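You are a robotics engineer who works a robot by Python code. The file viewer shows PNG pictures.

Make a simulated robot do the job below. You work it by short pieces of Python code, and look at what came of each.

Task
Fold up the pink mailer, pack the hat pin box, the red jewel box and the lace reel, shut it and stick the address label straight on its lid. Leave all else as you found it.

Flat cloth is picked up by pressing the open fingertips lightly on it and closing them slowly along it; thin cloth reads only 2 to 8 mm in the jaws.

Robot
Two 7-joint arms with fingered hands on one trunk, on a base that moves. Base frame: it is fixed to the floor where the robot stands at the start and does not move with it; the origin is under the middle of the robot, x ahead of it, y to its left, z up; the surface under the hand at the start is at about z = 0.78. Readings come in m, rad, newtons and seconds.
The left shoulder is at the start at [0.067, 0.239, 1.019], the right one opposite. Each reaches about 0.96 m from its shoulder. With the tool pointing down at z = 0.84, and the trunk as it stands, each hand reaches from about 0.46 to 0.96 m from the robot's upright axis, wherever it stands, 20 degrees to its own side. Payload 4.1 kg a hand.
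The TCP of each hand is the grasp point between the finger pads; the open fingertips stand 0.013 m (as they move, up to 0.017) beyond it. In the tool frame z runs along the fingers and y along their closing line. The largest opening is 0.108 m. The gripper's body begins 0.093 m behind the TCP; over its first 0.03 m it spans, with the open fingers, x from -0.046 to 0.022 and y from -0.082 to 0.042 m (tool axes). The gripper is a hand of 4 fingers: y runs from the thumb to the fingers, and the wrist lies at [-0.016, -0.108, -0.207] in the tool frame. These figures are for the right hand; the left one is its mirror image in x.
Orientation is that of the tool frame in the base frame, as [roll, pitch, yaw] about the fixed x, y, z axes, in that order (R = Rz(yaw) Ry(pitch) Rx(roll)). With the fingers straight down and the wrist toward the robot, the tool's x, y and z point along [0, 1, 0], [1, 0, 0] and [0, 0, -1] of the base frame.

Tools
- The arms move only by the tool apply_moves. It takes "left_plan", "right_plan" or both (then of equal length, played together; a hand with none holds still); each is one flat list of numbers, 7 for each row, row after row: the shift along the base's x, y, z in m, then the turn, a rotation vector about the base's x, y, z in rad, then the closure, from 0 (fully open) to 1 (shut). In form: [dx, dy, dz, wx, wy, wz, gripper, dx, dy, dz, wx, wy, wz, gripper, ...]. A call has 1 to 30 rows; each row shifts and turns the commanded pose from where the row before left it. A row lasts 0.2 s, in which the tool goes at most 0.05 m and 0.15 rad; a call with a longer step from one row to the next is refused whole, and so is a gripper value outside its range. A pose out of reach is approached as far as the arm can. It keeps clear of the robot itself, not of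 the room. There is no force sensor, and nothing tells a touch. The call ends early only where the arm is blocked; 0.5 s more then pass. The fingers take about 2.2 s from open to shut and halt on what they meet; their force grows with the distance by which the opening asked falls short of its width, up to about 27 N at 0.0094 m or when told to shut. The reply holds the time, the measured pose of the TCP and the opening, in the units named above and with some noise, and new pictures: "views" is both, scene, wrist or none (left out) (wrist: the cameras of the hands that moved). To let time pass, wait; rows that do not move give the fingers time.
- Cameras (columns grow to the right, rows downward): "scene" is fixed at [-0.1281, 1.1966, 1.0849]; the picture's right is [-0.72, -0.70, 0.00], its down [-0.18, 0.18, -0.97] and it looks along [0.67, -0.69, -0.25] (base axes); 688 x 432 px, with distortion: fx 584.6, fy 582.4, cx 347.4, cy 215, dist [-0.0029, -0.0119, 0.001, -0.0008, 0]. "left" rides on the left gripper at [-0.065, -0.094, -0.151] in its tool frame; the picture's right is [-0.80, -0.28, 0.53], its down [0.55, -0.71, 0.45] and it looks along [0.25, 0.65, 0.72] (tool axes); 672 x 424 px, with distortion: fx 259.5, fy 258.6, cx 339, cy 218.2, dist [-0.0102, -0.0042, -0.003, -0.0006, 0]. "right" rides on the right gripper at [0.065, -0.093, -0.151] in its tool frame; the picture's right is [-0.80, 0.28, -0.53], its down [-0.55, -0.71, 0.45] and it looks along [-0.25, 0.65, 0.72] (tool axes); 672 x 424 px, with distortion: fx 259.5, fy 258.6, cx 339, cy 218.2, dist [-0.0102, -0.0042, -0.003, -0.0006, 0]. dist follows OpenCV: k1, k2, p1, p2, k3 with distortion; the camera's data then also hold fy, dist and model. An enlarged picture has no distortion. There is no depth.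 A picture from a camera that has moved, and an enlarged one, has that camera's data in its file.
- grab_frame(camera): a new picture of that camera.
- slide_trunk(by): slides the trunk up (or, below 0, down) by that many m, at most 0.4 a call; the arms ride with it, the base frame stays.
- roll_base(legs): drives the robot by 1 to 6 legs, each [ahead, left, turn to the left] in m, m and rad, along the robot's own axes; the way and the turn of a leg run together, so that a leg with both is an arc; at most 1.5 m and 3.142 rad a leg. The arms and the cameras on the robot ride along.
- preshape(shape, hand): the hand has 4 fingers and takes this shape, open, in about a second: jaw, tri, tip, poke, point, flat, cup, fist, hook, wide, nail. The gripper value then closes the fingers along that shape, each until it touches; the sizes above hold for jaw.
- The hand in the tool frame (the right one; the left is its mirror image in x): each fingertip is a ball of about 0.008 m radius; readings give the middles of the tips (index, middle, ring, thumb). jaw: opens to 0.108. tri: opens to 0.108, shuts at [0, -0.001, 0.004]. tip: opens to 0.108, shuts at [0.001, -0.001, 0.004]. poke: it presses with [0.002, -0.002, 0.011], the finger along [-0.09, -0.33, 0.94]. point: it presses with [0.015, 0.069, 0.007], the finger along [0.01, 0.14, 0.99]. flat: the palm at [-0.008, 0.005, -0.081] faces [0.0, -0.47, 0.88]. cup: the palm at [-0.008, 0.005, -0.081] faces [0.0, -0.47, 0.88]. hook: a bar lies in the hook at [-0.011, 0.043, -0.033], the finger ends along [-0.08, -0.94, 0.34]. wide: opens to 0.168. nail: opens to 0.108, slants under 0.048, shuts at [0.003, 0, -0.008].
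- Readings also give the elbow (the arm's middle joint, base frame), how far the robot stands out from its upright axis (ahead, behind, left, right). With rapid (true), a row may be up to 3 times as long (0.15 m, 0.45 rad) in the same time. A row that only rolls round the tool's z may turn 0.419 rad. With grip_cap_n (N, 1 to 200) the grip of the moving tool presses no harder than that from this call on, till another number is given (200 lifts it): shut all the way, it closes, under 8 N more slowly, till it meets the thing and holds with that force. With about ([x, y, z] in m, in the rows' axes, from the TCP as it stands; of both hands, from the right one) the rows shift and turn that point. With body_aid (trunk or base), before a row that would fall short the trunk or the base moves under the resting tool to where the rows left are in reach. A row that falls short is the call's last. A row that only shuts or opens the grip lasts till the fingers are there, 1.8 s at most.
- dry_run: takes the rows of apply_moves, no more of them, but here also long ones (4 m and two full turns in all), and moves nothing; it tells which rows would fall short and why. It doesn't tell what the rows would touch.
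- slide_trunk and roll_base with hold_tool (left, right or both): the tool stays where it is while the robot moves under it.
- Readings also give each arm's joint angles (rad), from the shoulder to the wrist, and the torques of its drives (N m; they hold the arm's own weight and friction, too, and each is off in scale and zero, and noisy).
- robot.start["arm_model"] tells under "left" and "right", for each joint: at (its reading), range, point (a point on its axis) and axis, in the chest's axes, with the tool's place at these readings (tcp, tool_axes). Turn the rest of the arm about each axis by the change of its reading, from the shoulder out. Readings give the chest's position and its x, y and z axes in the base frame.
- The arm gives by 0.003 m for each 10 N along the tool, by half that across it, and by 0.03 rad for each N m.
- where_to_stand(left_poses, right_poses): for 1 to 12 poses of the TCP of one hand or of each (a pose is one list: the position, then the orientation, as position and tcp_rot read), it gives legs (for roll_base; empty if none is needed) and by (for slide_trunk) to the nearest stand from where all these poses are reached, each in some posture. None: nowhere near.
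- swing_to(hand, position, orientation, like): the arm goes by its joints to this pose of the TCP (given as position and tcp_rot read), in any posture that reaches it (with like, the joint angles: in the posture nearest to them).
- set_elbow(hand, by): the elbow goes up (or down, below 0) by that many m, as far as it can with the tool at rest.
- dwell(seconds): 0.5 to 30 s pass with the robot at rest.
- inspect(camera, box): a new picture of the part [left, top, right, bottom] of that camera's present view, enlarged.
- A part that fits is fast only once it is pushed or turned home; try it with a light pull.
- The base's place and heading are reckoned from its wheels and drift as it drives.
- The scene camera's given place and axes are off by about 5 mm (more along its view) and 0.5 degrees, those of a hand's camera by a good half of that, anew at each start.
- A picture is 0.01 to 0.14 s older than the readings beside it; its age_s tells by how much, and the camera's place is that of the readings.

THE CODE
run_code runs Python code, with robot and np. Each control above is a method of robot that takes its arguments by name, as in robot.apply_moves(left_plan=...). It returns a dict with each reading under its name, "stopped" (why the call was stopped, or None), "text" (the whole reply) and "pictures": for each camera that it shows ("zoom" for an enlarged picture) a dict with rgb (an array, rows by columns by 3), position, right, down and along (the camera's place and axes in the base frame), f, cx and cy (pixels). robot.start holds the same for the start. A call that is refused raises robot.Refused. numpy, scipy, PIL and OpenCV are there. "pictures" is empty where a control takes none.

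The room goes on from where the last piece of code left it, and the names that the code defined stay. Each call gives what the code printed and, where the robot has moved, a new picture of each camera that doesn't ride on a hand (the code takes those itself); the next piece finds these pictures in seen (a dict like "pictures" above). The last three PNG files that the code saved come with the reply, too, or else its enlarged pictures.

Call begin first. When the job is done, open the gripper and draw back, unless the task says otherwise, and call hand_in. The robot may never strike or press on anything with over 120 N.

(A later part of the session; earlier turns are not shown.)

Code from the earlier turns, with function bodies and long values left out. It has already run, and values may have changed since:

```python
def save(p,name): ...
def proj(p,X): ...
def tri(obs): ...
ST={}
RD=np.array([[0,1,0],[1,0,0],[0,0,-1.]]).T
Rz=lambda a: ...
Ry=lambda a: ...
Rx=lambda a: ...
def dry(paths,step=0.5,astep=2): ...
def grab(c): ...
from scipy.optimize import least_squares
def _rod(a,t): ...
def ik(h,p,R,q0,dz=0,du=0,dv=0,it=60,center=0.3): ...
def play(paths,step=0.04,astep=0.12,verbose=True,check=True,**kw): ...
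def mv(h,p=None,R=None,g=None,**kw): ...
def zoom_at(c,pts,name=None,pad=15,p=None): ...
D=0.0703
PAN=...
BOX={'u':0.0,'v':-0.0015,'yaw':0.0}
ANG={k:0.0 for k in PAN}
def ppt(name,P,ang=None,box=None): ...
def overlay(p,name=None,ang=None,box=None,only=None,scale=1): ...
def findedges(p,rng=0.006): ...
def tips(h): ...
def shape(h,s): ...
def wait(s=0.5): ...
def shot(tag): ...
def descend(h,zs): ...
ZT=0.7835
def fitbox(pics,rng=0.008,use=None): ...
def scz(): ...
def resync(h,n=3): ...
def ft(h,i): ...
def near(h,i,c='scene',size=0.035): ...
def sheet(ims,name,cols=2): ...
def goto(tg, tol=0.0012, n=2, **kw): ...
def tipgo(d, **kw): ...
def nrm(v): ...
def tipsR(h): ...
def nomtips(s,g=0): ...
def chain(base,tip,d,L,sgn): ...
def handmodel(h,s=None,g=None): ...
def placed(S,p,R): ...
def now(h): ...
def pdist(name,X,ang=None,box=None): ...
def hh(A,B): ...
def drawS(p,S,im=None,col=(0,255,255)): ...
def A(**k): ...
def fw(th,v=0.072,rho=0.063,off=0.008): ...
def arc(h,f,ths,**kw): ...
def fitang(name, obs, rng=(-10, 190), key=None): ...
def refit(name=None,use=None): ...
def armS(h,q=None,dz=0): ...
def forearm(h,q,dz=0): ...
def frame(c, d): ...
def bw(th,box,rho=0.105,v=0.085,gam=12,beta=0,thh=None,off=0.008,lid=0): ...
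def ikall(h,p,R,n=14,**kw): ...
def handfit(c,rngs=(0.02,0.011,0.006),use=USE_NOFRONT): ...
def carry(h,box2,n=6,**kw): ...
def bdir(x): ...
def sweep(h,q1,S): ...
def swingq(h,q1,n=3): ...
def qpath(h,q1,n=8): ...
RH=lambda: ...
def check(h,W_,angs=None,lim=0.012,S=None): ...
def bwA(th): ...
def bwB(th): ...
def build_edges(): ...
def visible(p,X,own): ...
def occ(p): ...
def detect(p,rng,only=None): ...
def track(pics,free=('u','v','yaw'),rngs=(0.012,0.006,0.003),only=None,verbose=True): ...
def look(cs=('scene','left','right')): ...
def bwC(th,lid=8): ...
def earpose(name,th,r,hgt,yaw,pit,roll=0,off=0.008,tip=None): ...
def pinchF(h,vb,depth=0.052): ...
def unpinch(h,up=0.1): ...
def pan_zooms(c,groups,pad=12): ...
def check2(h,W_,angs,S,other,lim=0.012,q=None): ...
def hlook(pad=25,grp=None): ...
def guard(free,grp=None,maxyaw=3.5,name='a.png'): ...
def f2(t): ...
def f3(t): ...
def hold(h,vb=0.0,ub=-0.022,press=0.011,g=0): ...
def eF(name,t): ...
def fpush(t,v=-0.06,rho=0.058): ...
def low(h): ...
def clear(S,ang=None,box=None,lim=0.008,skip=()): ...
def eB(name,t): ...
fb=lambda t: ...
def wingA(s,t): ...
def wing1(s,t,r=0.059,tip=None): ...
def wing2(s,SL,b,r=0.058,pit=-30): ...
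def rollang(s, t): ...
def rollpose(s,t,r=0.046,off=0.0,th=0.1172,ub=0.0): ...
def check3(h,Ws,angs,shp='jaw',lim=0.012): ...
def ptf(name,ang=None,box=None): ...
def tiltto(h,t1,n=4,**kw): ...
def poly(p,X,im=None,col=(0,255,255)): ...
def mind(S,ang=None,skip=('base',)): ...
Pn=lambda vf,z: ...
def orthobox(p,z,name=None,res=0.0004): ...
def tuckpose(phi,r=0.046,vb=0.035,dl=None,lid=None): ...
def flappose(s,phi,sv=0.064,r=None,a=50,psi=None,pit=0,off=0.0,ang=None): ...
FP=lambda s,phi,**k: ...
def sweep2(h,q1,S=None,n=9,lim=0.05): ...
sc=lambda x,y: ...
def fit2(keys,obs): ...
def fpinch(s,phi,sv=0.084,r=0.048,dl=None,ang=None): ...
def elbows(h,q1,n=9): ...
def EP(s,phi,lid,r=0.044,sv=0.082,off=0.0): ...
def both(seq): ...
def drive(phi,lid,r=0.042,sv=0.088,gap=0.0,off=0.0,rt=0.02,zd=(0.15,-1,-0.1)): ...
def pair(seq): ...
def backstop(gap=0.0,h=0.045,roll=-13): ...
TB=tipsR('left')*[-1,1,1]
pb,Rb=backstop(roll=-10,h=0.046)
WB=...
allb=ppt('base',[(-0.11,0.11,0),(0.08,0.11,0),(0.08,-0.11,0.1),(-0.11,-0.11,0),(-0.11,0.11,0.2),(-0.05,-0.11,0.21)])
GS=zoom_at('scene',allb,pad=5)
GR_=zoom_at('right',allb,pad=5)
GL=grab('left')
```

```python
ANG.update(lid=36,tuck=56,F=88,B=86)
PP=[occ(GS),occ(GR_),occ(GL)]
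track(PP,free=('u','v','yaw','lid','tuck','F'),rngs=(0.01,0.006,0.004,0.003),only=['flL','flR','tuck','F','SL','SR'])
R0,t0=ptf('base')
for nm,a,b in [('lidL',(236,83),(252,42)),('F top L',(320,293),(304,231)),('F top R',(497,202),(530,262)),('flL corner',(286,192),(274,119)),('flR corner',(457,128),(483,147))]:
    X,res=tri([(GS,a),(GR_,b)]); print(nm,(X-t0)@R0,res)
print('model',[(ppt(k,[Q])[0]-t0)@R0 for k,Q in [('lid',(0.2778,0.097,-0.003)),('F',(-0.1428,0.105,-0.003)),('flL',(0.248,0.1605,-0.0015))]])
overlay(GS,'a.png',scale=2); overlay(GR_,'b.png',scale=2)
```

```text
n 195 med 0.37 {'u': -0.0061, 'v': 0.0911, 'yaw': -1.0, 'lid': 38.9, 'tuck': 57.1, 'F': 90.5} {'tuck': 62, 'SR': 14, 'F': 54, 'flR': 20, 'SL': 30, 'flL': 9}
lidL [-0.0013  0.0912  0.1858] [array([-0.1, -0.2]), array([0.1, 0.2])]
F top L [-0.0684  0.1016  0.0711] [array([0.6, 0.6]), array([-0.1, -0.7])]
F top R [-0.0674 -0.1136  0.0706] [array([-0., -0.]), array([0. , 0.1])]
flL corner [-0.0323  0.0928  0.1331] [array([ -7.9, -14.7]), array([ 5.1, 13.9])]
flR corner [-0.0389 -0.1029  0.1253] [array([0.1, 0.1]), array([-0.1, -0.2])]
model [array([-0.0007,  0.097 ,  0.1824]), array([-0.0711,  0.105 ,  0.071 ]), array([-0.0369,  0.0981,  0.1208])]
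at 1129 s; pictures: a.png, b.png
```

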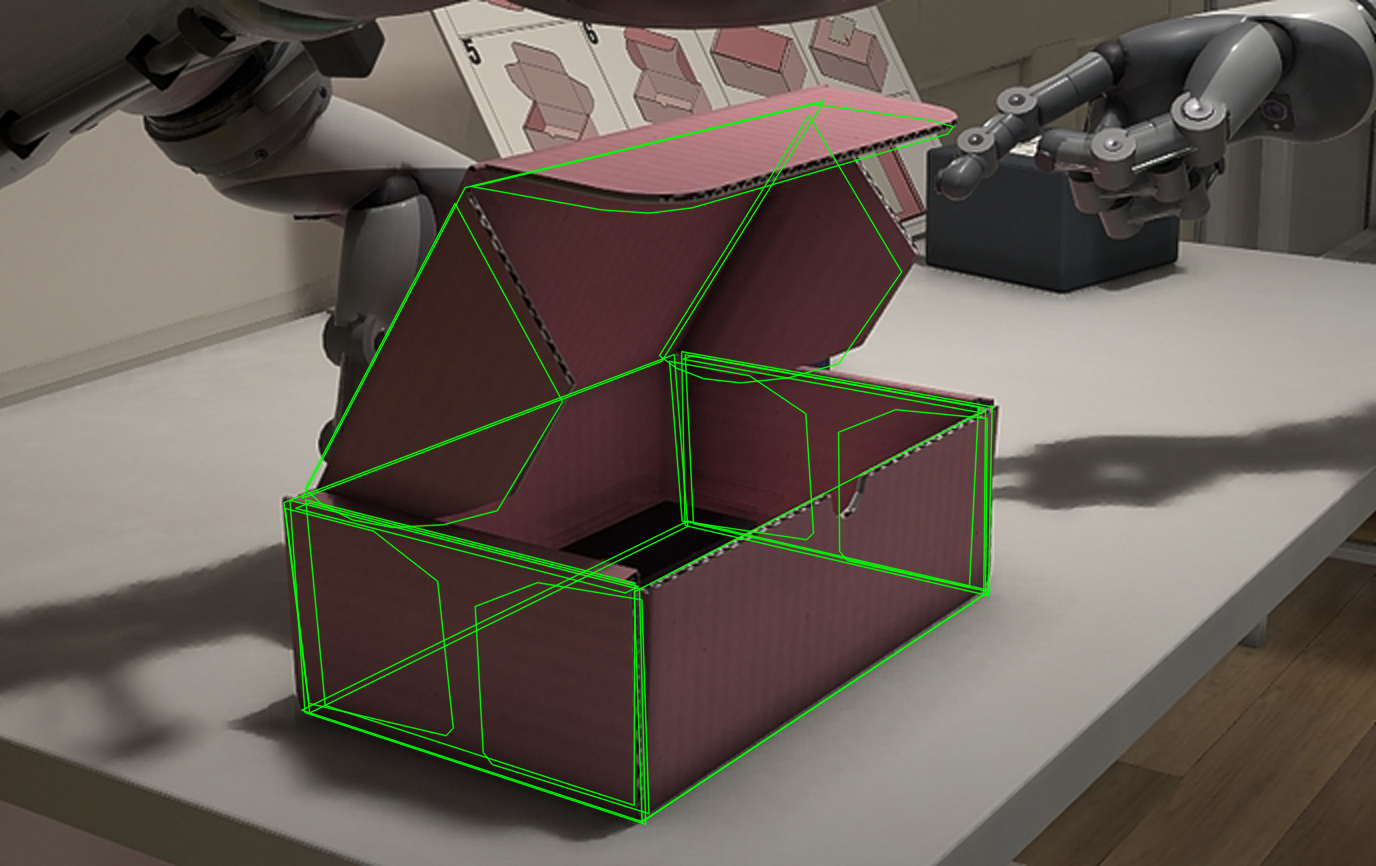

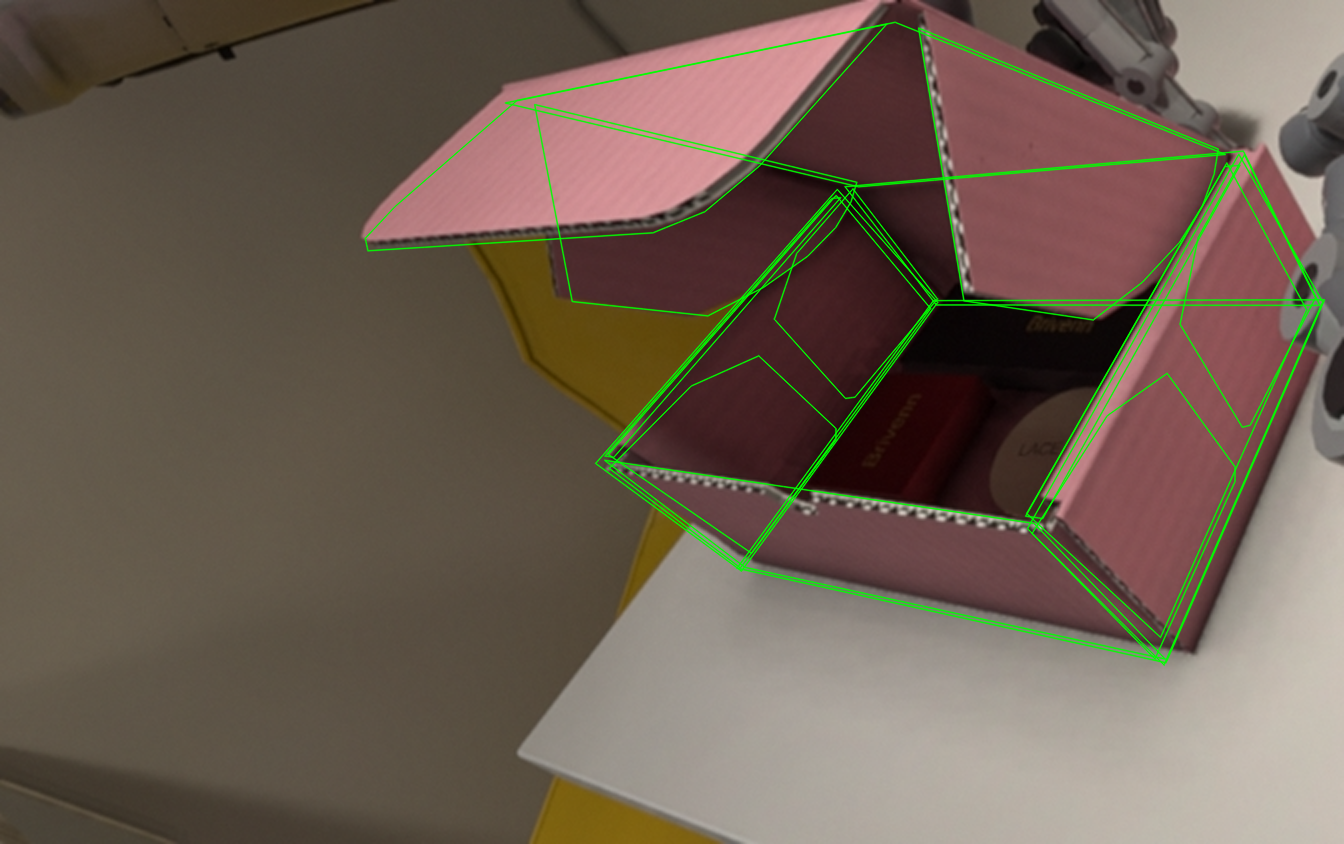

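```python
HZ={'e':-0.0015}
def ptf(name,ang=None,box=None):
    ang=ang or ANG; box=box or BOX
    if name=='base': return Rz(box['yaw']),np.array([box['u'],box['v'],box.get('z',ZT)])
    par,(o,a),_=PAN[name]; R,t=ptf(par,ang,box); o=np.array([o[0],o[1],HZ['e']]); Rl=_rod(np.array([a[0],a[1],0.]),np.radians(ang[name]))
    return R@Rl,t+R@(o-Rl@o)
obs=[(GS,'SL',(0.0705,0.107,-0.003),(150,355)),(GS,'SL',(0.0705,0.181,-0.003),(142,249)),(GS,'SL',(-0.0705,0.181,-0.003),(316,292)),
(GS,'F',(-0.1428,-0.105,-0.003),(497,203)),(GS,'F',(-0.0703,-0.105,-0.003),(494,293)),(GS,'F',(-0.1428,0.105,-0.003),(325,294)),(GS,'F',(-0.0703,0.105,-0.003),(324,404)),
(GS,'lid',(0.2778,0.097,-0.003),(235,83)),(GS,'lid',(0.2778,-0.097,-0.003),(413,43)),(GR_,'lid',(0.2778,0.097,-0.003),(252,42)),
(GR_,'F',(-0.1428,0.105,-0.003),(304,233)),(GR_,'F',(-0.1428,-0.105,-0.003),(525,265)),(GR_,'SR',(-0.0705,-0.107,-0.003),(597,325)),(GR_,'SR',(0.0705,-0.181,-0.003),(632,74)),(GR_,'F',(-0.0703,0.105,-0.003),(378,281)),
(GR_,'tuck',(0.3443,0.074,-0.003),(182,119)),(GS,'tuck',(0.3443,-0.074,-0.003),(477,60)),(GS,'tuck',(0.3443,0.074,-0.003),(348,96))]
keys=['lid','tuck','F','B']
def put(x): BOX.update(u=x[0]/1e3,v=x[1]/1e3,yaw=x[2]); HZ['e']=x[3]/1e3; ANG.update(dict(zip(keys,map(float,x[4:]))))
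def res(x): put(x); return np.r_[np.concatenate([proj(p,ppt(k,[Q]))[0]-uv for p,k,Q,uv in obs]),(x[7]-87)*1.0]
s=least_squares(res,[-4,87,-1,-1,37,57,89,87],loss='soft_l1',f_scale=2); print(np.round(s.x,1)); print(np.round(res(s.x)[:-1].reshape(-1,2),1).tolist())
sheet([overlay(GS),overlay(GR_),overlay(GL)],'a.png')
```

```text
[-1.5 85.7 -0.9 -1.7 29.7 61.3 87.9 92.9]
[[0.0, -1.7], [0.5, -1.3], [0.2, -0.5], [0.3, 0.3], [-1.6, 1.5], [-0.0, -0.4], [0.1, 2.5], [-0.5, 0.8], [-1.3, -0.3], [1.6, 0.1], [0.4, -0.4], [-1.2, -0.2], [-0.3, 1.4], [-0.2, -3.0], [-0.2, 1.4], [0.3, 0.5], [-0.5, -0.1], [2.5, -0.5]]
at 1129 s; pictures: a.png
```

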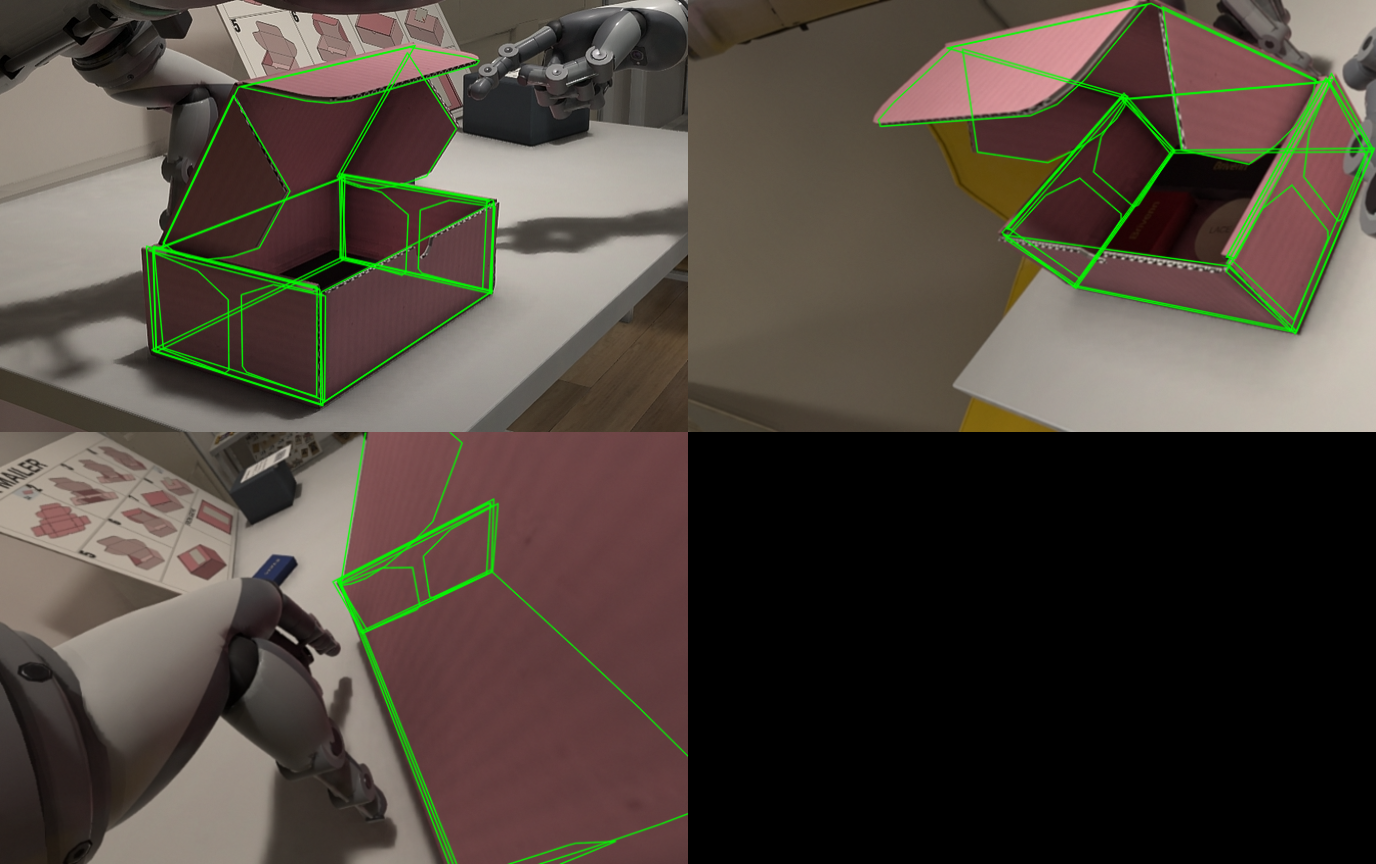

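```python
ANG['B']=92.3; ANG['lid']=30.3
pb,Rb=backstop(roll=-10,h=0.022,gap=0.001); print(clear(placed(handmodel('left'),pb,Rb),lim=0.012))
play({'left':[(pb+[0.012,0,0],Rb,None)]},step=0.015,verbose=False); goto({'left':(pb,Rb)},step=0.005); low('left')
shape('right','tri'); 
def tk(th,phi,r=0.05,off=0.0,vb=-0.02,pit=-33,dist=0.085,fs=None):
    a=A(lid=th-(ANG['B']-90),tuck=phi); Th=ppt('tuck',[(0.2778+r,vb,-0.011-off)],a)[0]
    return Th,pit,dist
def tpose(Th,pit,dist):
    g=float(np.clip(1-(dist-0.015)/0.108,0,1)); R=Rz(BOX['yaw'])@Ry(pit)@RD
    return Th-R@nomtips('tri',g)[3],R,g
SLft=np.vstack([now('left'),forearm('left',None)]); q=np.array([1.5,0.5,-1.5,1.9,0.5,-1.5,1.85]); R0,t0=ptf('base')
for th,phi,pit in ((33,61,-25),(45,80,-36),(52,95,-42),(56,107,-44)):
    p,R,g=tpose(*tk(th,phi,pit=pit,dist=0.08)); q,e,m,el=ik('right',p,R,q,center=0.05); X=np.vstack([placed(handmodel('right','tri',g),p,R),forearm('right',q)])
    print(th,phi,(p+nomtips('tri',g)[3]@R.T-t0)@R0,'e%.3f m%.2f'%(e,m),el,q,clear(X,A(lid=th-2.3,tuck=phi),lim=0.02),hh(X,SLft))
q1,e,m,el=ik('right',[-0.07,-0.15,1.05],Rz(0)@Ry(-20)@RD,[1.5,1.0,-1.5,2.1,0.6,-1.2,1.6],center=0.05); print(q1,e,m,el,ST['right_joint angles'])
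sweep2('right',q1,lim=0.06)
```

```text
['B~index tip 1', 'B~index 2', 'B~thumb tip 1', 'B~thumb 2', 'lid~index 5', 'lid~thumb 8', '!pin~thumb tip 10']
left at [0.0753 0.0838 0.8071] err [-0.2  0.4 -0.4]
left elbow [-0.1787  0.3241  1.0792] lowest arm part over table 0.920 [1.302, 0.56, -1.557, 0.695, -0.695, 1.185, 1.766]
33 61 [-0.0567 -0.02    0.1897] e0.000 m0.27 [-0.158  -0.2777  1.1784] [ 1.5834  0.4899 -1.5765  2.0894  0.4888 -1.7404  2.003 ] ['tuck~thumb tip -0', 'tuck~thumb 7'] index tip~camera 78
45 80 [-0.0743 -0.02    0.1451] e0.000 m0.10 [-0.1601 -0.2642  1.1097] [ 1.4384  0.4033 -1.6767  2.0953  0.1458 -1.9073  2.0259] ['tuck~thumb tip -0', 'tuck~thumb 7'] index tip~camera 81
52 95 [-0.074  -0.02    0.1169] e0.000 m0.09 [-0.1851 -0.2695  1.0138] [ 1.1936  0.3434 -1.5944  2.0012 -0.2027 -1.9202  1.8139] ['lid~index tip 18', 'lid~middle tip 18', 'tuck~thumb tip -0', 'tuck~thumb 7'] index tip~palm 82
56 107 [-0.068  -0.02    0.1011] e0.000 m0.22 [-0.2343 -0.2705  0.9245] [ 0.9341  0.2757 -1.4022  1.9075 -0.4858 -1.7892  1.5514] ['lid~index tip 18', 'lid~middle tip 18', 'lid~ring 18', 'tuck~ring 18', 'tuck~thumb tip -0', 'tuck~thumb 7'] index tip~palm 75
[ 1.5077  1.1743 -1.4536  2.5133  0.5869 -1.5502  1.8244] 0.024107407822642826 0.0 [-0.269  -0.5063  1.2278] [1.689, 1.194, -2.108, 2.281, 2.571, 0.487, 0.291]
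0.0 [-0.0854 -0.1119  0.9081] minz 0.890 index tip~index 160 []
0.12 [-0.139  -0.0705  0.9208] minz 0.898 index~index 171 ['F~middle tip 54', 'F~middle 60', 'tuck~index tip 51', 'tuck~index 51', 'eFR~middle tip 57', 'flR~index tip 41', 'flR~index 43', 'flR~middle tip 50', 'flR~middle 51', 'SR~middle tip 53', 'SR~middle 58', 'spR~middle tip 54', 'spR~middle 59', 'IR~middle tip 57']
0.25 [-0.1854 -0.0573  0.9218] minz 0.894 index~palm 202 ['tuck~index 57']
0.38 [-0.2116 -0.0647  0.9144] minz 0.882 index~palm 223 []
0.5 [-0.2109 -0.0834  0.9067] minz 0.871 middle~index 228 []
0.62 [-0.1844 -0.105   0.9092] minz 0.876 index~index 216 []
0.75 [-0.1402 -0.1246  0.9316] minz 0.907 index~index 197 []
0.88 [-0.0913 -0.1416  0.9797] minz 0.967 index tip~palm 202 []
1.0 [-0.0528 -0.1594  1.0526] minz 1.021 index tip~palm 256 []
at 1133 s; pictures: scene
```

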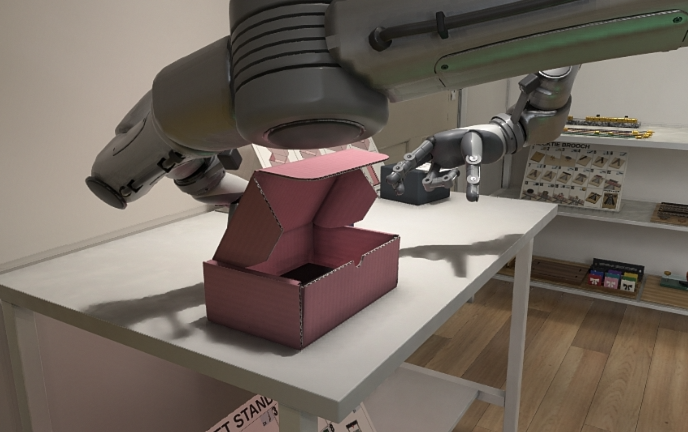

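```python
def tpose(Th,pit,dist,yw=22):
    g=float(np.clip(1-(dist-0.015)/0.108,0,1)); R=Rz(BOX['yaw']+yw)@Ry(pit)@RD
    return Th-R@nomtips('tri',g)[3],R,g
q=np.array([1.5,0.6,-1.5,1.9,0.8,-1.3,1.5])
for th,phi,pit in ((33,61,-22),(45,80,-32),(52,95,-38),(56,107,-40)):
    p,R,g=tpose(*tk(th,phi,pit=pit,dist=0.085,vb=-0.035)); q,e,m,el=ik('right',p,R,q,center=0.05); X=np.vstack([placed(handmodel('right','tri',g),p,R),forearm('right',q)])
    print(th,phi,'e%.3f m%.2f'%(e,m),el,q,clear(X,A(lid=th-2.3,tuck=phi),lim=0.02),hh(X,SLft))
mv('right',[-0.01,-0.2,1.0],g=0.35); low('right')
q1,e,m,el=ik('right',[0.0,-0.17,1.03],Rz(22)@Ry(-12)@RD,[1.5,1.0,-1.5,2.1,1.0,-1.0,1.2],center=0.05); print(q1,e,m,el,ST['right_joint angles'])
sweep2('right',q1,lim=0.07)
```

```text
33 61 e0.000 m0.37 [-0.1715 -0.3499  1.1491] [ 1.4496  0.6496 -1.4693  2.1459  0.3907 -1.3574  1.6522] ['tuck~thumb tip -0', 'tuck~thumb 7'] index tip~camera 65
45 80 e0.000 m0.34 [-0.1858 -0.3547  1.0608] [ 1.2309  0.5925 -1.4889  2.1736 -0.0062 -1.444   1.6508] ['lid~index tip 18', 'tuck~index tip 18', 'tuck~thumb tip -0', 'tuck~thumb 7'] index tip~camera 71
52 95 e0.000 m0.39 [-0.2132 -0.3581  0.9904] [ 1.0427  0.5457 -1.44    2.1204 -0.2544 -1.4094  1.5693] ['lid~index tip 16', 'tuck~index tip 17', 'tuck~thumb tip -0', 'tuck~thumb 7'] index~camera 77
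56 107 e0.000 m0.44 [-0.2376 -0.3574  0.9473] [ 0.9182  0.5092 -1.3644  2.0684 -0.3578 -1.342   1.4863] ['lid~index tip 16', 'lid~middle tip 20', 'lid~ring 12', 'tuck~ring 12', 'tuck~thumb tip -0', 'tuck~thumb 6'] middle tip~palm 71
right at [-0.0079 -0.2033  0.9995] err mm [ 2.1 -3.3 -0.5] rot [0.003 0.002 0.005] w 0.0754
right elbow [-0.3581 -0.559   1.2651] lowest arm part over table 1.032 [1.623, 1.457, -1.817, 2.086, 2.349, -0.019, 0.539]
[ 1.4251  1.2818 -1.3783  2.2629  0.8323 -0.9498  1.2298] 4.665453772026066e-16 0.2503499822006541 [-0.302  -0.5379  1.2197] [1.623, 1.457, -1.817, 2.086, 2.349, -0.019, 0.539]
0.0 [-0.012  -0.2041  1.0013] minz 0.983 index tip~index 250 []
0.12 [-0.0308 -0.1838  0.9947] minz 0.976 index tip~palm 229 []
0.25 [-0.0451 -0.1714  0.987 ] minz 0.968 index tip~index 216 []
0.38 [-0.0528 -0.1655  0.9802] minz 0.961 index tip~index 209 []
0.5 [-0.0532 -0.1641  0.9766] minz 0.958 index tip~index 205 []
0.62 [-0.0465 -0.1652  0.9781] minz 0.962 index tip~index 203 []
0.75 [-0.0338 -0.1673  0.9868] minz 0.973 index tip~index 204 []
0.88 [-0.0174 -0.169   1.0038] minz 0.988 index tip~palm 208 []
1.0 [-0.   -0.17  1.03] minz 1.010 index tip~palm 221 []
at 1134 s; pictures: scene
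```

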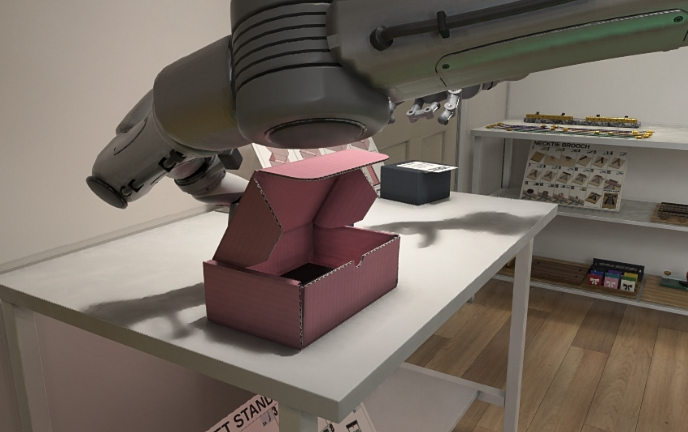

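```python
swingq('right',q1,n=2); resync('right',n=1)
TP=lambda th,phi,pit,dist=0.085,off=0.0,r=0.05: tpose(*tk(th,phi,pit=pit,dist=dist,vb=-0.035,off=off,r=r))
p,R,g=TP(33,61,-22,off=0.012)
play({'right':[(p+[-0.01,-0.02,0.035],R,g)]}); goto({'right':(p,R)},step=0.02); low('right'); print(hh(now('right'),now('left')))
play({'right':[TP(33,61,-22),TP(37,67,-25),TP(41,73,-29),TP(45,80,-32)]},step=0.006); wait(); low('right')
def fitlid(rngs=(0.012,0.008,0.004,0.003),free=('lid','tuck'),name='a.png'):
    allb=ppt('base',[(-0.11,0.11,0),(0.08,0.11,0),(0.08,-0.11,0.1),(-0.11,-0.11,0),(-0.09,0.11,0.17),(-0.05,-0.11,0.19)])
    P=[occ(zoom_at('scene',allb,pad=5)),occ(grab('right'))]
    track(P,free=free,rngs=rngs,only=['flL','flR','tuck','F','SL','SR','lid'])
    sheet([P[0]['rgb'],overlay(P[0]),P[1]['rgb'],overlay(P[1])],name); return P
ANG.update(lid=42.7,tuck=80); P=fitlid()
```

```text
right swung [-0.053  -0.1649  0.9767] [1.473, 1.381, -1.529, 2.187, 1.578, -0.515, 0.89] None
right swung [ 0.0015 -0.1702  1.0294] [1.391, 1.286, -1.339, 2.278, 0.826, -0.97, 1.223] None
right at [-0.0346  0.0505  1.0395] err mm [0.4 1.1 1.6] rot [0.002 0.003 0.005] w 0.0719
right at [-0.0247  0.0693  1.0028] err [ 0.3 -0.1 -0.1]
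right elbow [-0.1736 -0.3519  1.1461] lowest arm part over table 1.062 [1.424, 0.649, -1.422, 2.168, 0.389, -1.396, 1.618]
index tip~camera 70
right at [-0.043   0.069   0.9521] err mm [ 2.3  0.7 -0.7] rot [-0.004 -0.002 -0.006] w 0.0732
right elbow [-0.184  -0.3498  1.0805] lowest arm part over table 0.991 [1.274, 0.609, -1.546, 2.185, -0.007, -1.447, 1.712]
n 90 med 0.71 {'lid': 44.5, 'tuck': 81.1} {'tuck': 26, 'SR': 9, 'F': 16, 'flL': 7, 'flR': 5, 'SL': 25}
at 1147 s; pictures: scene, a.png
```

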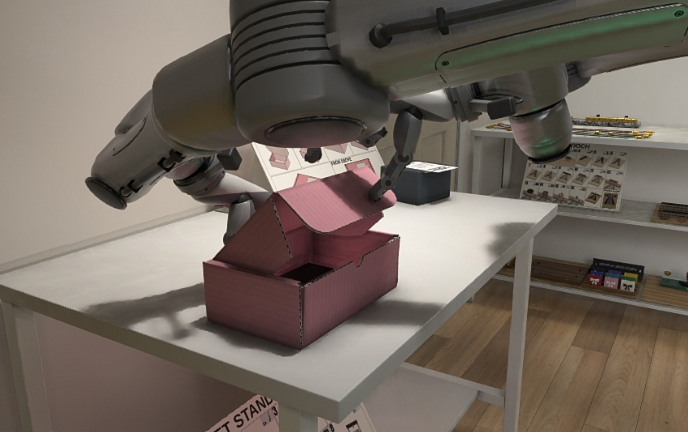

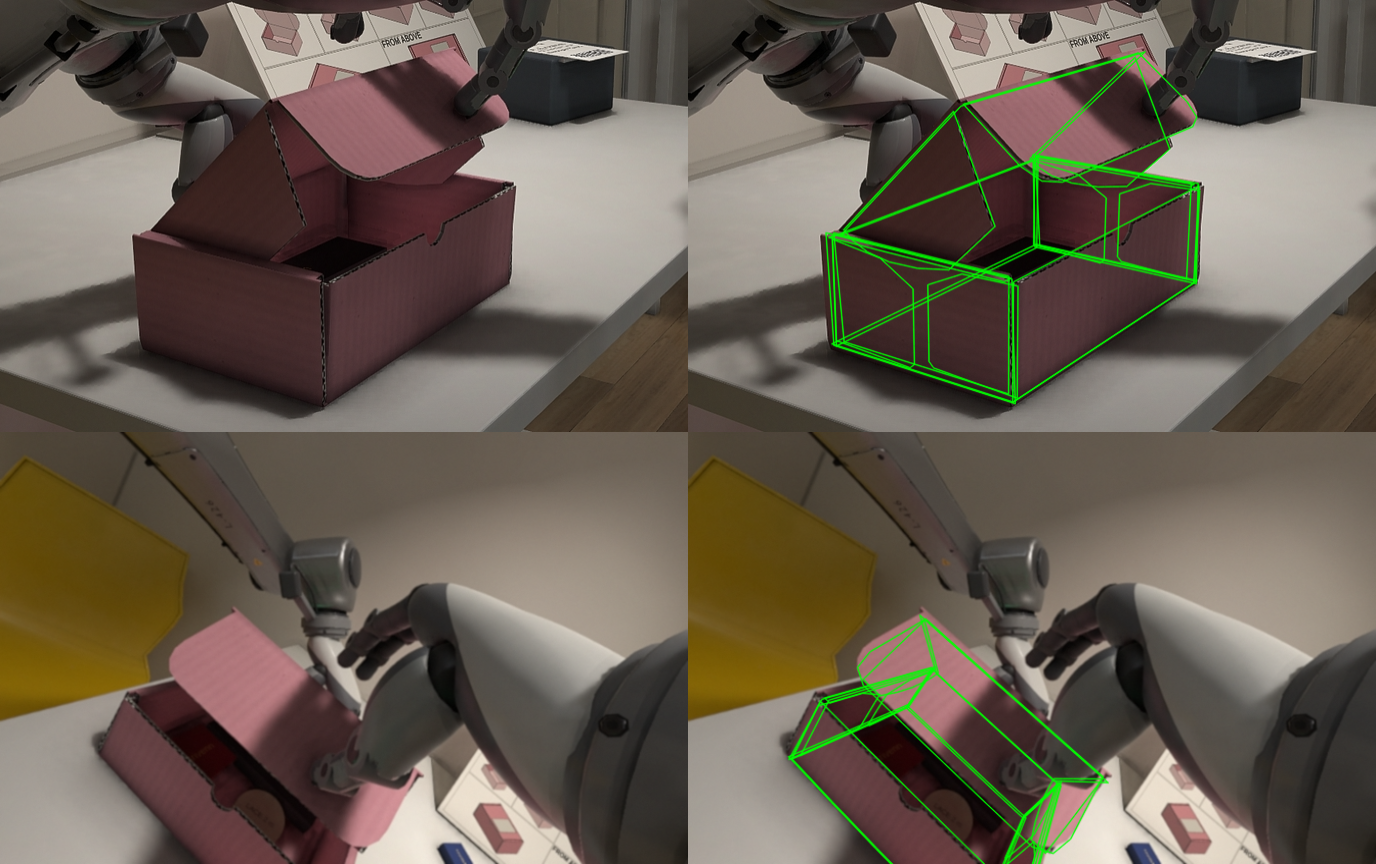

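```python
play({'right':[TP(49,88,-35),TP(52,95,-37),TP(55.5,103,-39)]},step=0.005); wait(); low('right')
ANG.update(lid=54,tuck=103); P=fitlid()
R0,t0=ptf('base'); print('tuck tip outer',(ppt('tuck',[(0.3443,0,-0.003)])[0]-t0)@R0,'F inner top',(ppt('F',[(-0.1428,0,0)])[0]-t0)@R0,'thumb',(tips('right')[3]-t0)@R0)
edge=ppt('base',[(-0.085,0.105,0.06),(-0.04,0.105,0.11),(-0.07,-0.02,0.07),(-0.07,-0.02,0.1)])
save(zoom_at('scene',edge,pad=5),'b.png'); save(zoom_at('right',edge,pad=5),'c.png')
```

```text
right at [-0.0452  0.0671  0.9159] err mm [-0.4 -0.   0.1] rot [-0.003 -0.    -0.005] w 0.0719
right elbow [-0.1941 -0.3564  1.043 ] lowest arm part over table 0.947 [1.169, 0.585, -1.63, 2.105, -0.281, -1.419, 1.778]
n 121 med 0.46 {'lid': 59.9, 'tuck': 104.5} {'tuck': 38, 'SR': 9, 'F': 38, 'flL': 8, 'SL': 24, 'flR': 2}
tuck tip outer [-0.0685 -0.      0.0693] F inner top [-0.0713 -0.      0.0708] thumb [-0.0706 -0.0361  0.1035]
at 1149 s; pictures: scene, a.png, b.png, c.png
```

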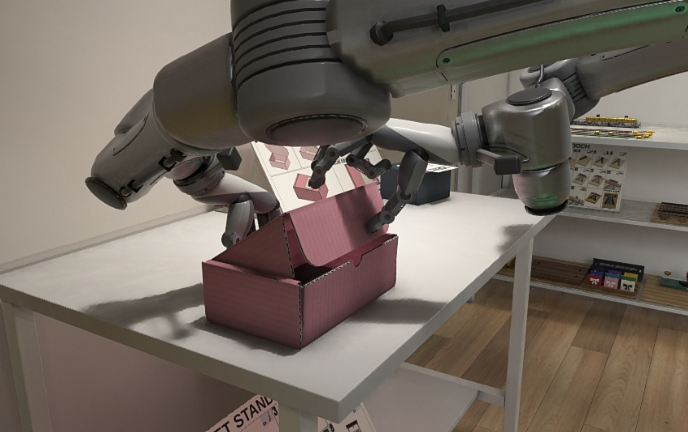

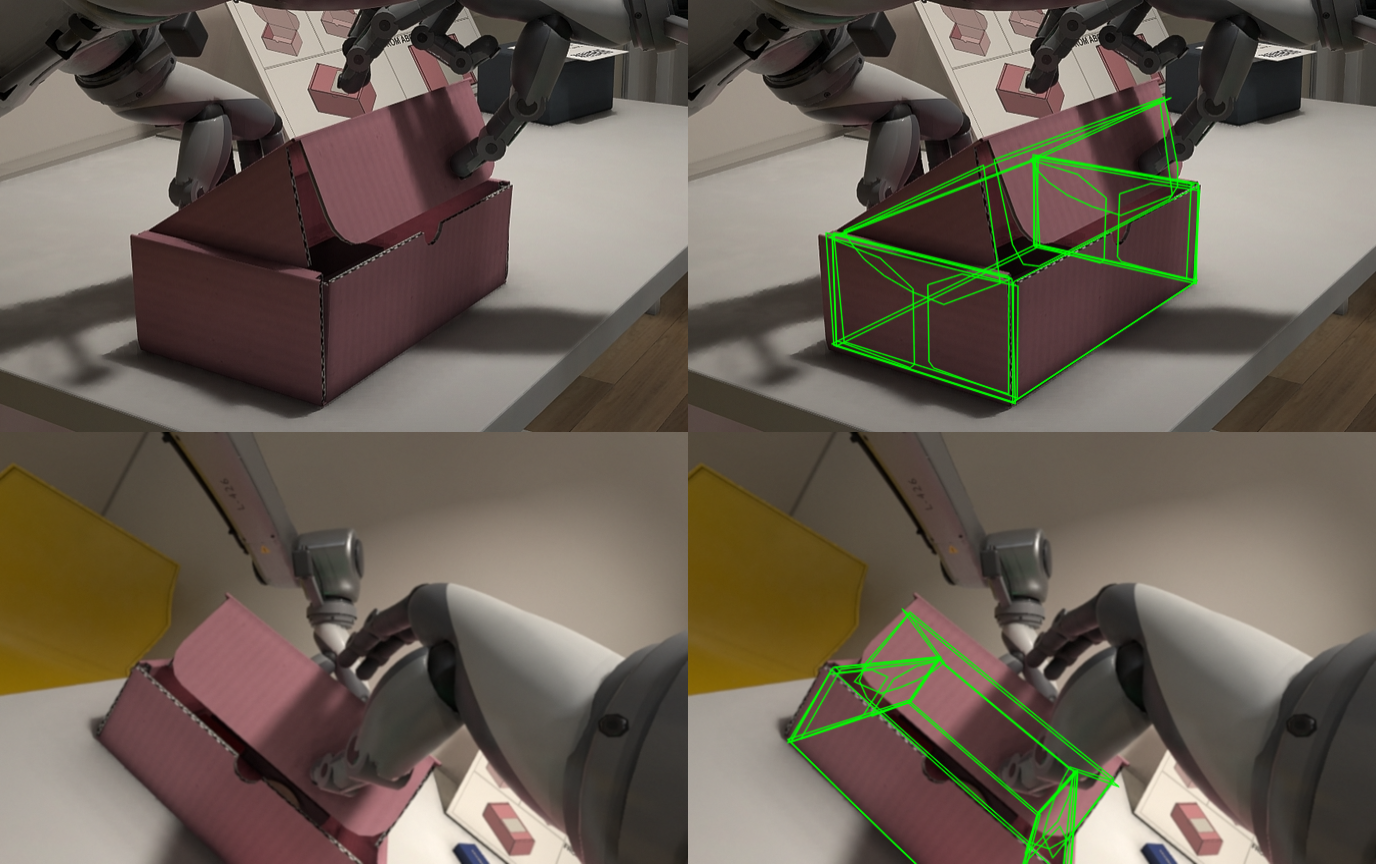

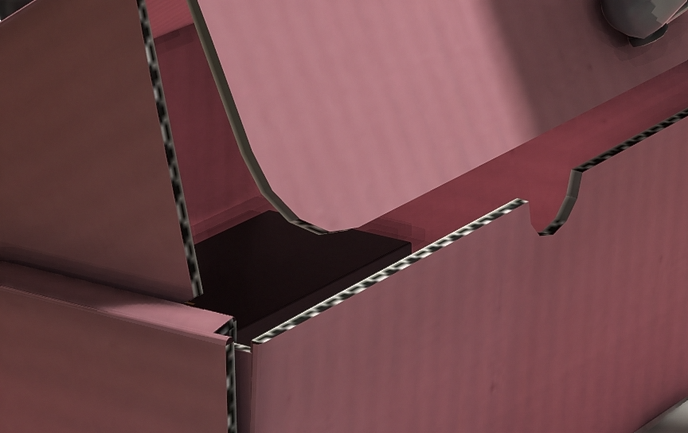

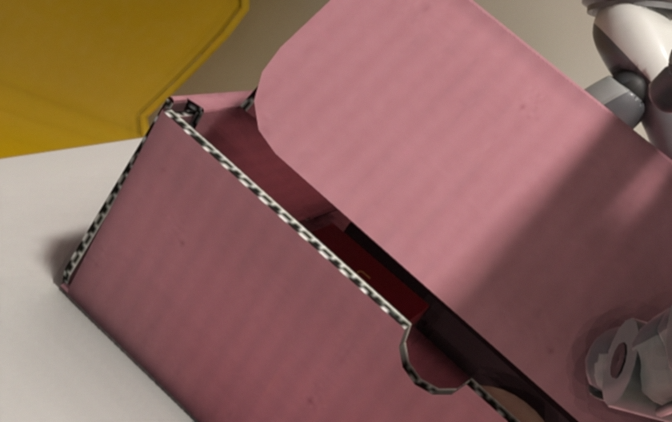

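```python
Ps,Pr=P
rt=lambda x,y: sc(x,y-432)
obs=[(Ps,'SL',(0.0705,0.107,-0.003),(140,349)),(Ps,'SL',(0.0705,0.181,-0.003),(131,236)),(Ps,'SL',(-0.0705,0.181,-0.003),(320,279)),
(Ps,'F',(-0.1428,-0.105,-0.003),(512,184)),(Ps,'F',(-0.0703,-0.105,-0.003),(505,281)),(Ps,'F',(-0.1428,0.105,-0.003),(330,284)),(Ps,'F',(-0.0703,0.105,-0.003),(328,401)),
(Ps,'lid',(0.2778,0.097,-0.003),(295,138)),(Ps,'lid',(0.2778,-0.097,-0.003),(466,81)),(Pr,'lid',(0.2778,0.097,-0.003),rt(229,594)),(Pr,'lid',(0.2778,-0.097,-0.003),rt(438,759)),
(Pr,'F',(-0.1428,0.105,-0.003),rt(133,668)),(Pr,'F',(-0.0703,0.105,-0.003),rt(94,738)),(Ps,'tuck',(0.3443,0.074,-0.003),(362,242)),(Pr,'tuck',(0.3443,0.074,-0.003),rt(185,692)),(Pr,'tuck',(0.3443,-0.074,-0.003),rt(362,836))]
def pfit(obs,keys=('lid','tuck','F','B'),prior=None):
    x0=[BOX['u']*1e3,BOX['v']*1e3,BOX['yaw']]+[ANG[k] for k in keys]
    def put(x): BOX.update(u=float(x[0]/1e3),v=float(x[1]/1e3),yaw=float(x[2])); ANG.update(dict(zip(keys,map(float,x[3:]))))
    def res(x): put(x); return np.r_[np.concatenate([proj(p,ppt(k,[Q]))[0]-uv for p,k,Q,uv in obs]),0.15*(np.array(x)-x0)]
    s=least_squares(res,x0,loss='soft_l1',f_scale=2); r=res(s.x); print(dict(zip(('u','v','yaw')+tuple(keys),np.round(s.x,1).tolist()))); print(np.round(r[:2*len(obs)].reshape(-1,2),1).tolist())
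ANG.update(lid=53,tuck=103); pfit(obs)
R0,t0=ptf('base'); print('tuck tip outer',(ppt('tuck',[(0.3443,0,-0.003)])[0]-t0)@R0,'F inner top',(ppt('F',[(-0.1428,0,0)])[0]-t0)@R0,'tips',(tips('right')-t0)@R0)
sheet([overlay(Ps),overlay(Pr)],'a.png')
```

```text
{'u': 0.5, 'v': 86.8, 'yaw': 0.3, 'lid': 54.5, 'tuck': 99.2, 'F': 86.6, 'B': 92.4}
[[-1.0, 0.1], [-0.1, -0.4], [0.8, 2.1], [-0.8, 2.1], [-1.0, 2.2], [2.5, 0.1], [1.2, 3.4], [-3.0, 0.6], [1.6, -4.1], [0.6, 1.4], [2.5, 4.1], [3.8, 2.2], [4.0, 5.2], [-0.1, 0.9], [-4.0, -8.7], [-8.3, -4.9]]
tuck tip outer [-0.074   0.      0.0841] F inner top [-0.0729 -0.      0.0707] tips [[-0.0146  0.0021  0.1554]
 [-0.0093 -0.0167  0.1564]
 [-0.0776 -0.0599  0.1741]
 [-0.0734 -0.0358  0.1035]]
at 1149 s; pictures: a.png
```

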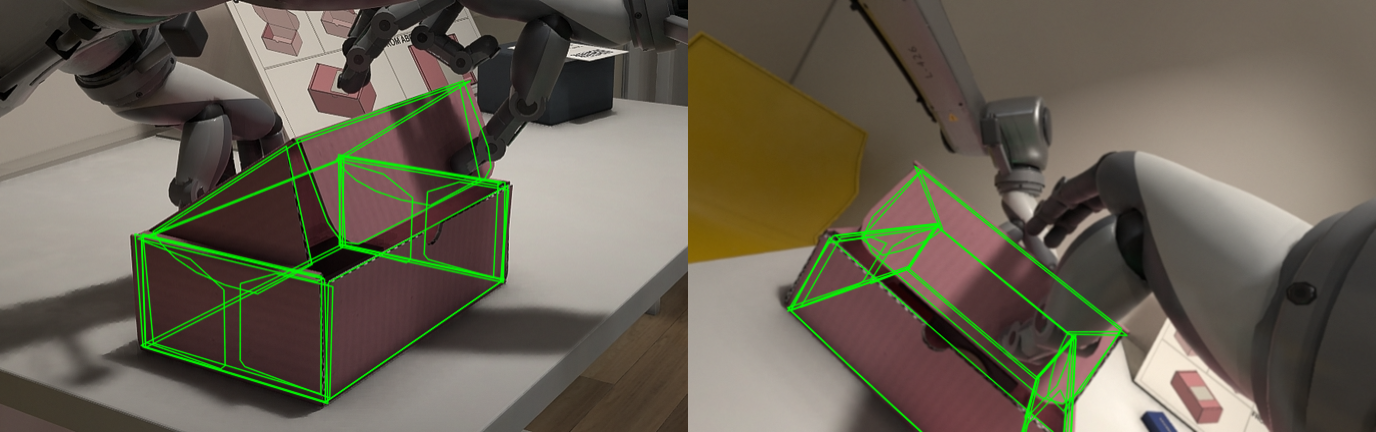

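```python
def grip2(lid,phi,r,s0,gap=0.0,off=0.0,vb=-0.036):
    a=A(lid=lid,tuck=phi); Th=ppt('tuck',[(0.2778+r,vb,-0.011-off)],a)[0]; Rl,tl=ptf('lid',a)
    def f(x):
        p,R,g=tpose(Th,x[0],x[1]/1e3); L=(p+R@nomtips('tri',g)[0]-tl)@Rl; return [(L[0]-0.1428-s0)*1e3,(L[2]+0.011+gap)*1e3]
    x=least_squares(f,[-35,60]).x; return tpose(Th,x[0],x[1]/1e3),x
seq=[(54.5,102,0.048,0.100,0.008),(55,105,0.046,0.102,0.002),(57.5,105.5,0.044,0.104,0),(60.5,105.5,0.040,0.106,0),(63,104.5,0.036,0.108,0)]
W_=[]
for l,f,r,s0,gp in seq:
    w,x=grip2(l,f,r,s0,gp); W_.append(w); a=A(lid=l,tuck=f)
    print(l,f,x,'g %.2f'%w[2],'tip',(ppt('tuck',[(0.3443,0,-0.003)],a)[0]-t0)@R0,clear(placed(handmodel('right','tri',w[2]),w[0],w[1]),a,lim=0.008))
play({'right':W_[:2]},step=0.003,astep=0.04); wait(); print((tips('right')-t0)@R0)
z1=zoom_at('scene',edge,pad=5)
play({'right':W_[2:3]},step=0.003,astep=0.04); wait(); print((tips('right')-t0)@R0)
z2=zoom_at('scene',edge,pad=5); z3=zoom_at('right',edge,pad=5)
sheet([z1['rgb'],z2['rgb'],z3['rgb']],'a.png')
```

```text
54.5 102 [-27.5341  83.5428] g 0.37 tip [-0.071   0.      0.0827] ['lid~index tip 8', 'tuck~thumb tip -0', 'tuck~thumb 5']
55 105 [-27.9744  73.6907] g 0.46 tip [-0.0678 -0.      0.0803] ['lid~index tip 2', 'lid~middle tip 6', 'lid~ring 8', 'tuck~ring 8', 'tuck~thumb tip -0', 'tuck~thumb 5']
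57.5 105.5 [-30.1454  68.6632] g 0.50 tip [-0.0676 -0.      0.0743] ['lid~index tip -0', 'lid~index 7', 'lid~middle tip 3', 'lid~ring 8', 'tuck~ring 8', 'tuck~thumb tip -0', 'tuck~thumb 5']
60.5 105.5 [-32.0359  64.2651] g 0.54 tip [-0.0676  0.      0.0672] ['lid~index tip -0', 'lid~index 7', 'lid~middle tip 3', 'tuck~thumb tip -0', 'tuck~thumb 5']
63 104.5 [-32.8006  60.3956] g 0.58 tip [-0.0684  0.      0.0615] ['lid~index tip -0', 'lid~index 7', 'lid~middle tip 3', 'tuck~thumb tip -0', 'tuck~thumb 5']
right at [-0.0399  0.0654  0.904 ] err mm [ 0.7 -0.2 -0.8] rot [ 0.002  0.004 -0.004] w 0.0592
[[-0.0106 -0.0001  0.1353]
 [-0.0066 -0.019   0.1336]
 [-0.0647 -0.0606  0.1763]
 [-0.0677 -0.0358  0.1015]]
right at [-0.0428  0.0638  0.8993] err mm [ 0.8 -0.3 -1.2] rot [ 0.     0.002 -0.004] w 0.0534
[[-0.0167 -0.002   0.1302]
 [-0.0113 -0.0202  0.1278]
 [-0.069  -0.0622  0.1669]
 [-0.0681 -0.0366  0.0955]]
at 1156 s; pictures: scene, a.png
```

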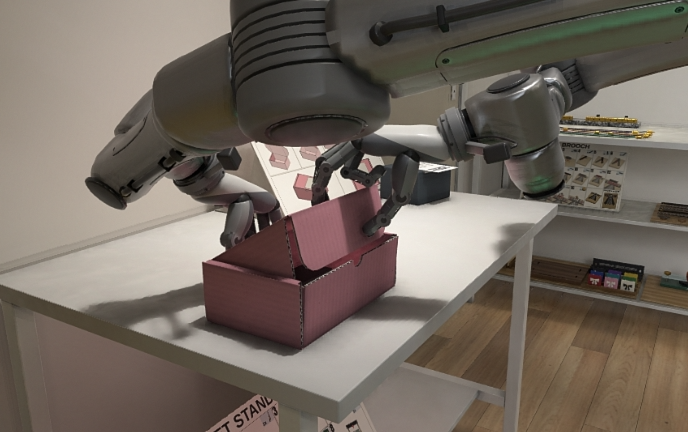

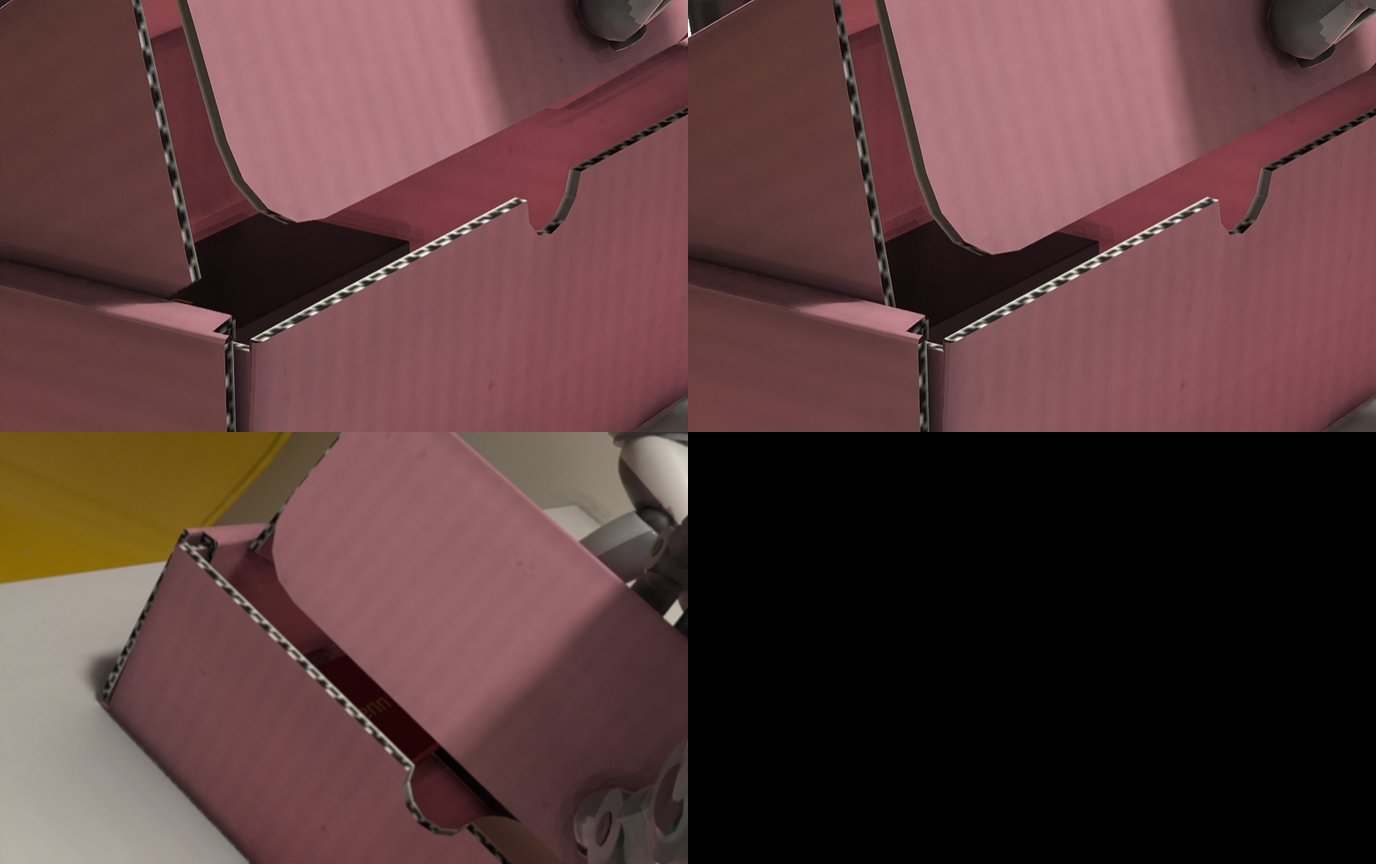

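```python
play({'right':W_[3:]},step=0.003,astep=0.04); wait(); print((tips('right')-t0)@R0)
z2=zoom_at('scene',edge,pad=5); z3=zoom_at('right',edge,pad=5)
sheet([z2['rgb'],z3['rgb']],'a.png')
```

```text
right at [-0.0477  0.0619  0.8947] err mm [1.  0.1 0.2] rot [ 0.006 -0.002 -0.009] w 0.0457
[[-0.0249 -0.0061  0.1256]
 [-0.02   -0.0246  0.1243]
 [-0.077  -0.0651  0.1645]
 [-0.069  -0.0352  0.0934]]
at 1160 s; pictures: scene, a.png
```

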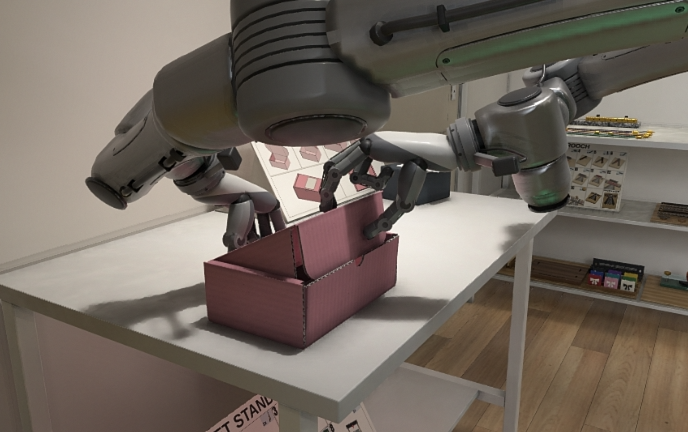

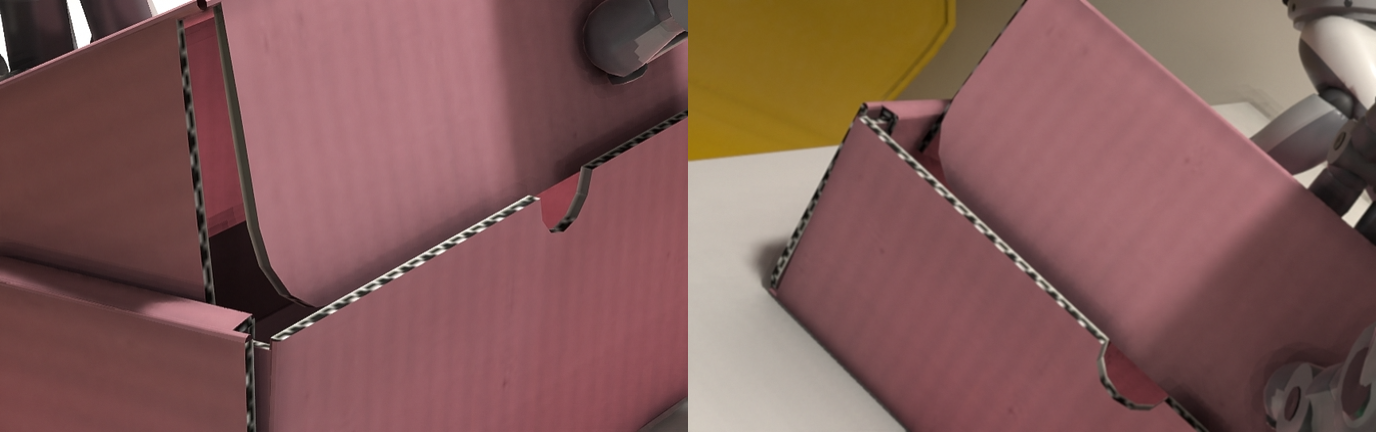

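```python
BOX['u']-=0.0015
w1,_=grip2(65,104,0.033,0.109); w2,_=grip2(67.5,102.5,0.029,0.110)
play({'right':[w1,w2]},step=0.003,astep=0.04); wait(); print((tips('right')-t0)@R0)
z2=zoom_at('scene',edge,pad=5); z3=zoom_at('right',edge,pad=5)
sheet([z2['rgb'],z3['rgb']],'a.png')
```

```text
right at [-0.0537  0.0604  0.8888] err mm [ 0.1 -0.2 -0.5] rot [ 0.002 -0.    -0.001] w 0.0403
[[-0.0323 -0.0078  0.1169]
 [-0.029  -0.0258  0.1161]
 [-0.0827 -0.0668  0.1575]
 [-0.0733 -0.0356  0.0885]]
at 1165 s; pictures: scene, a.png
```

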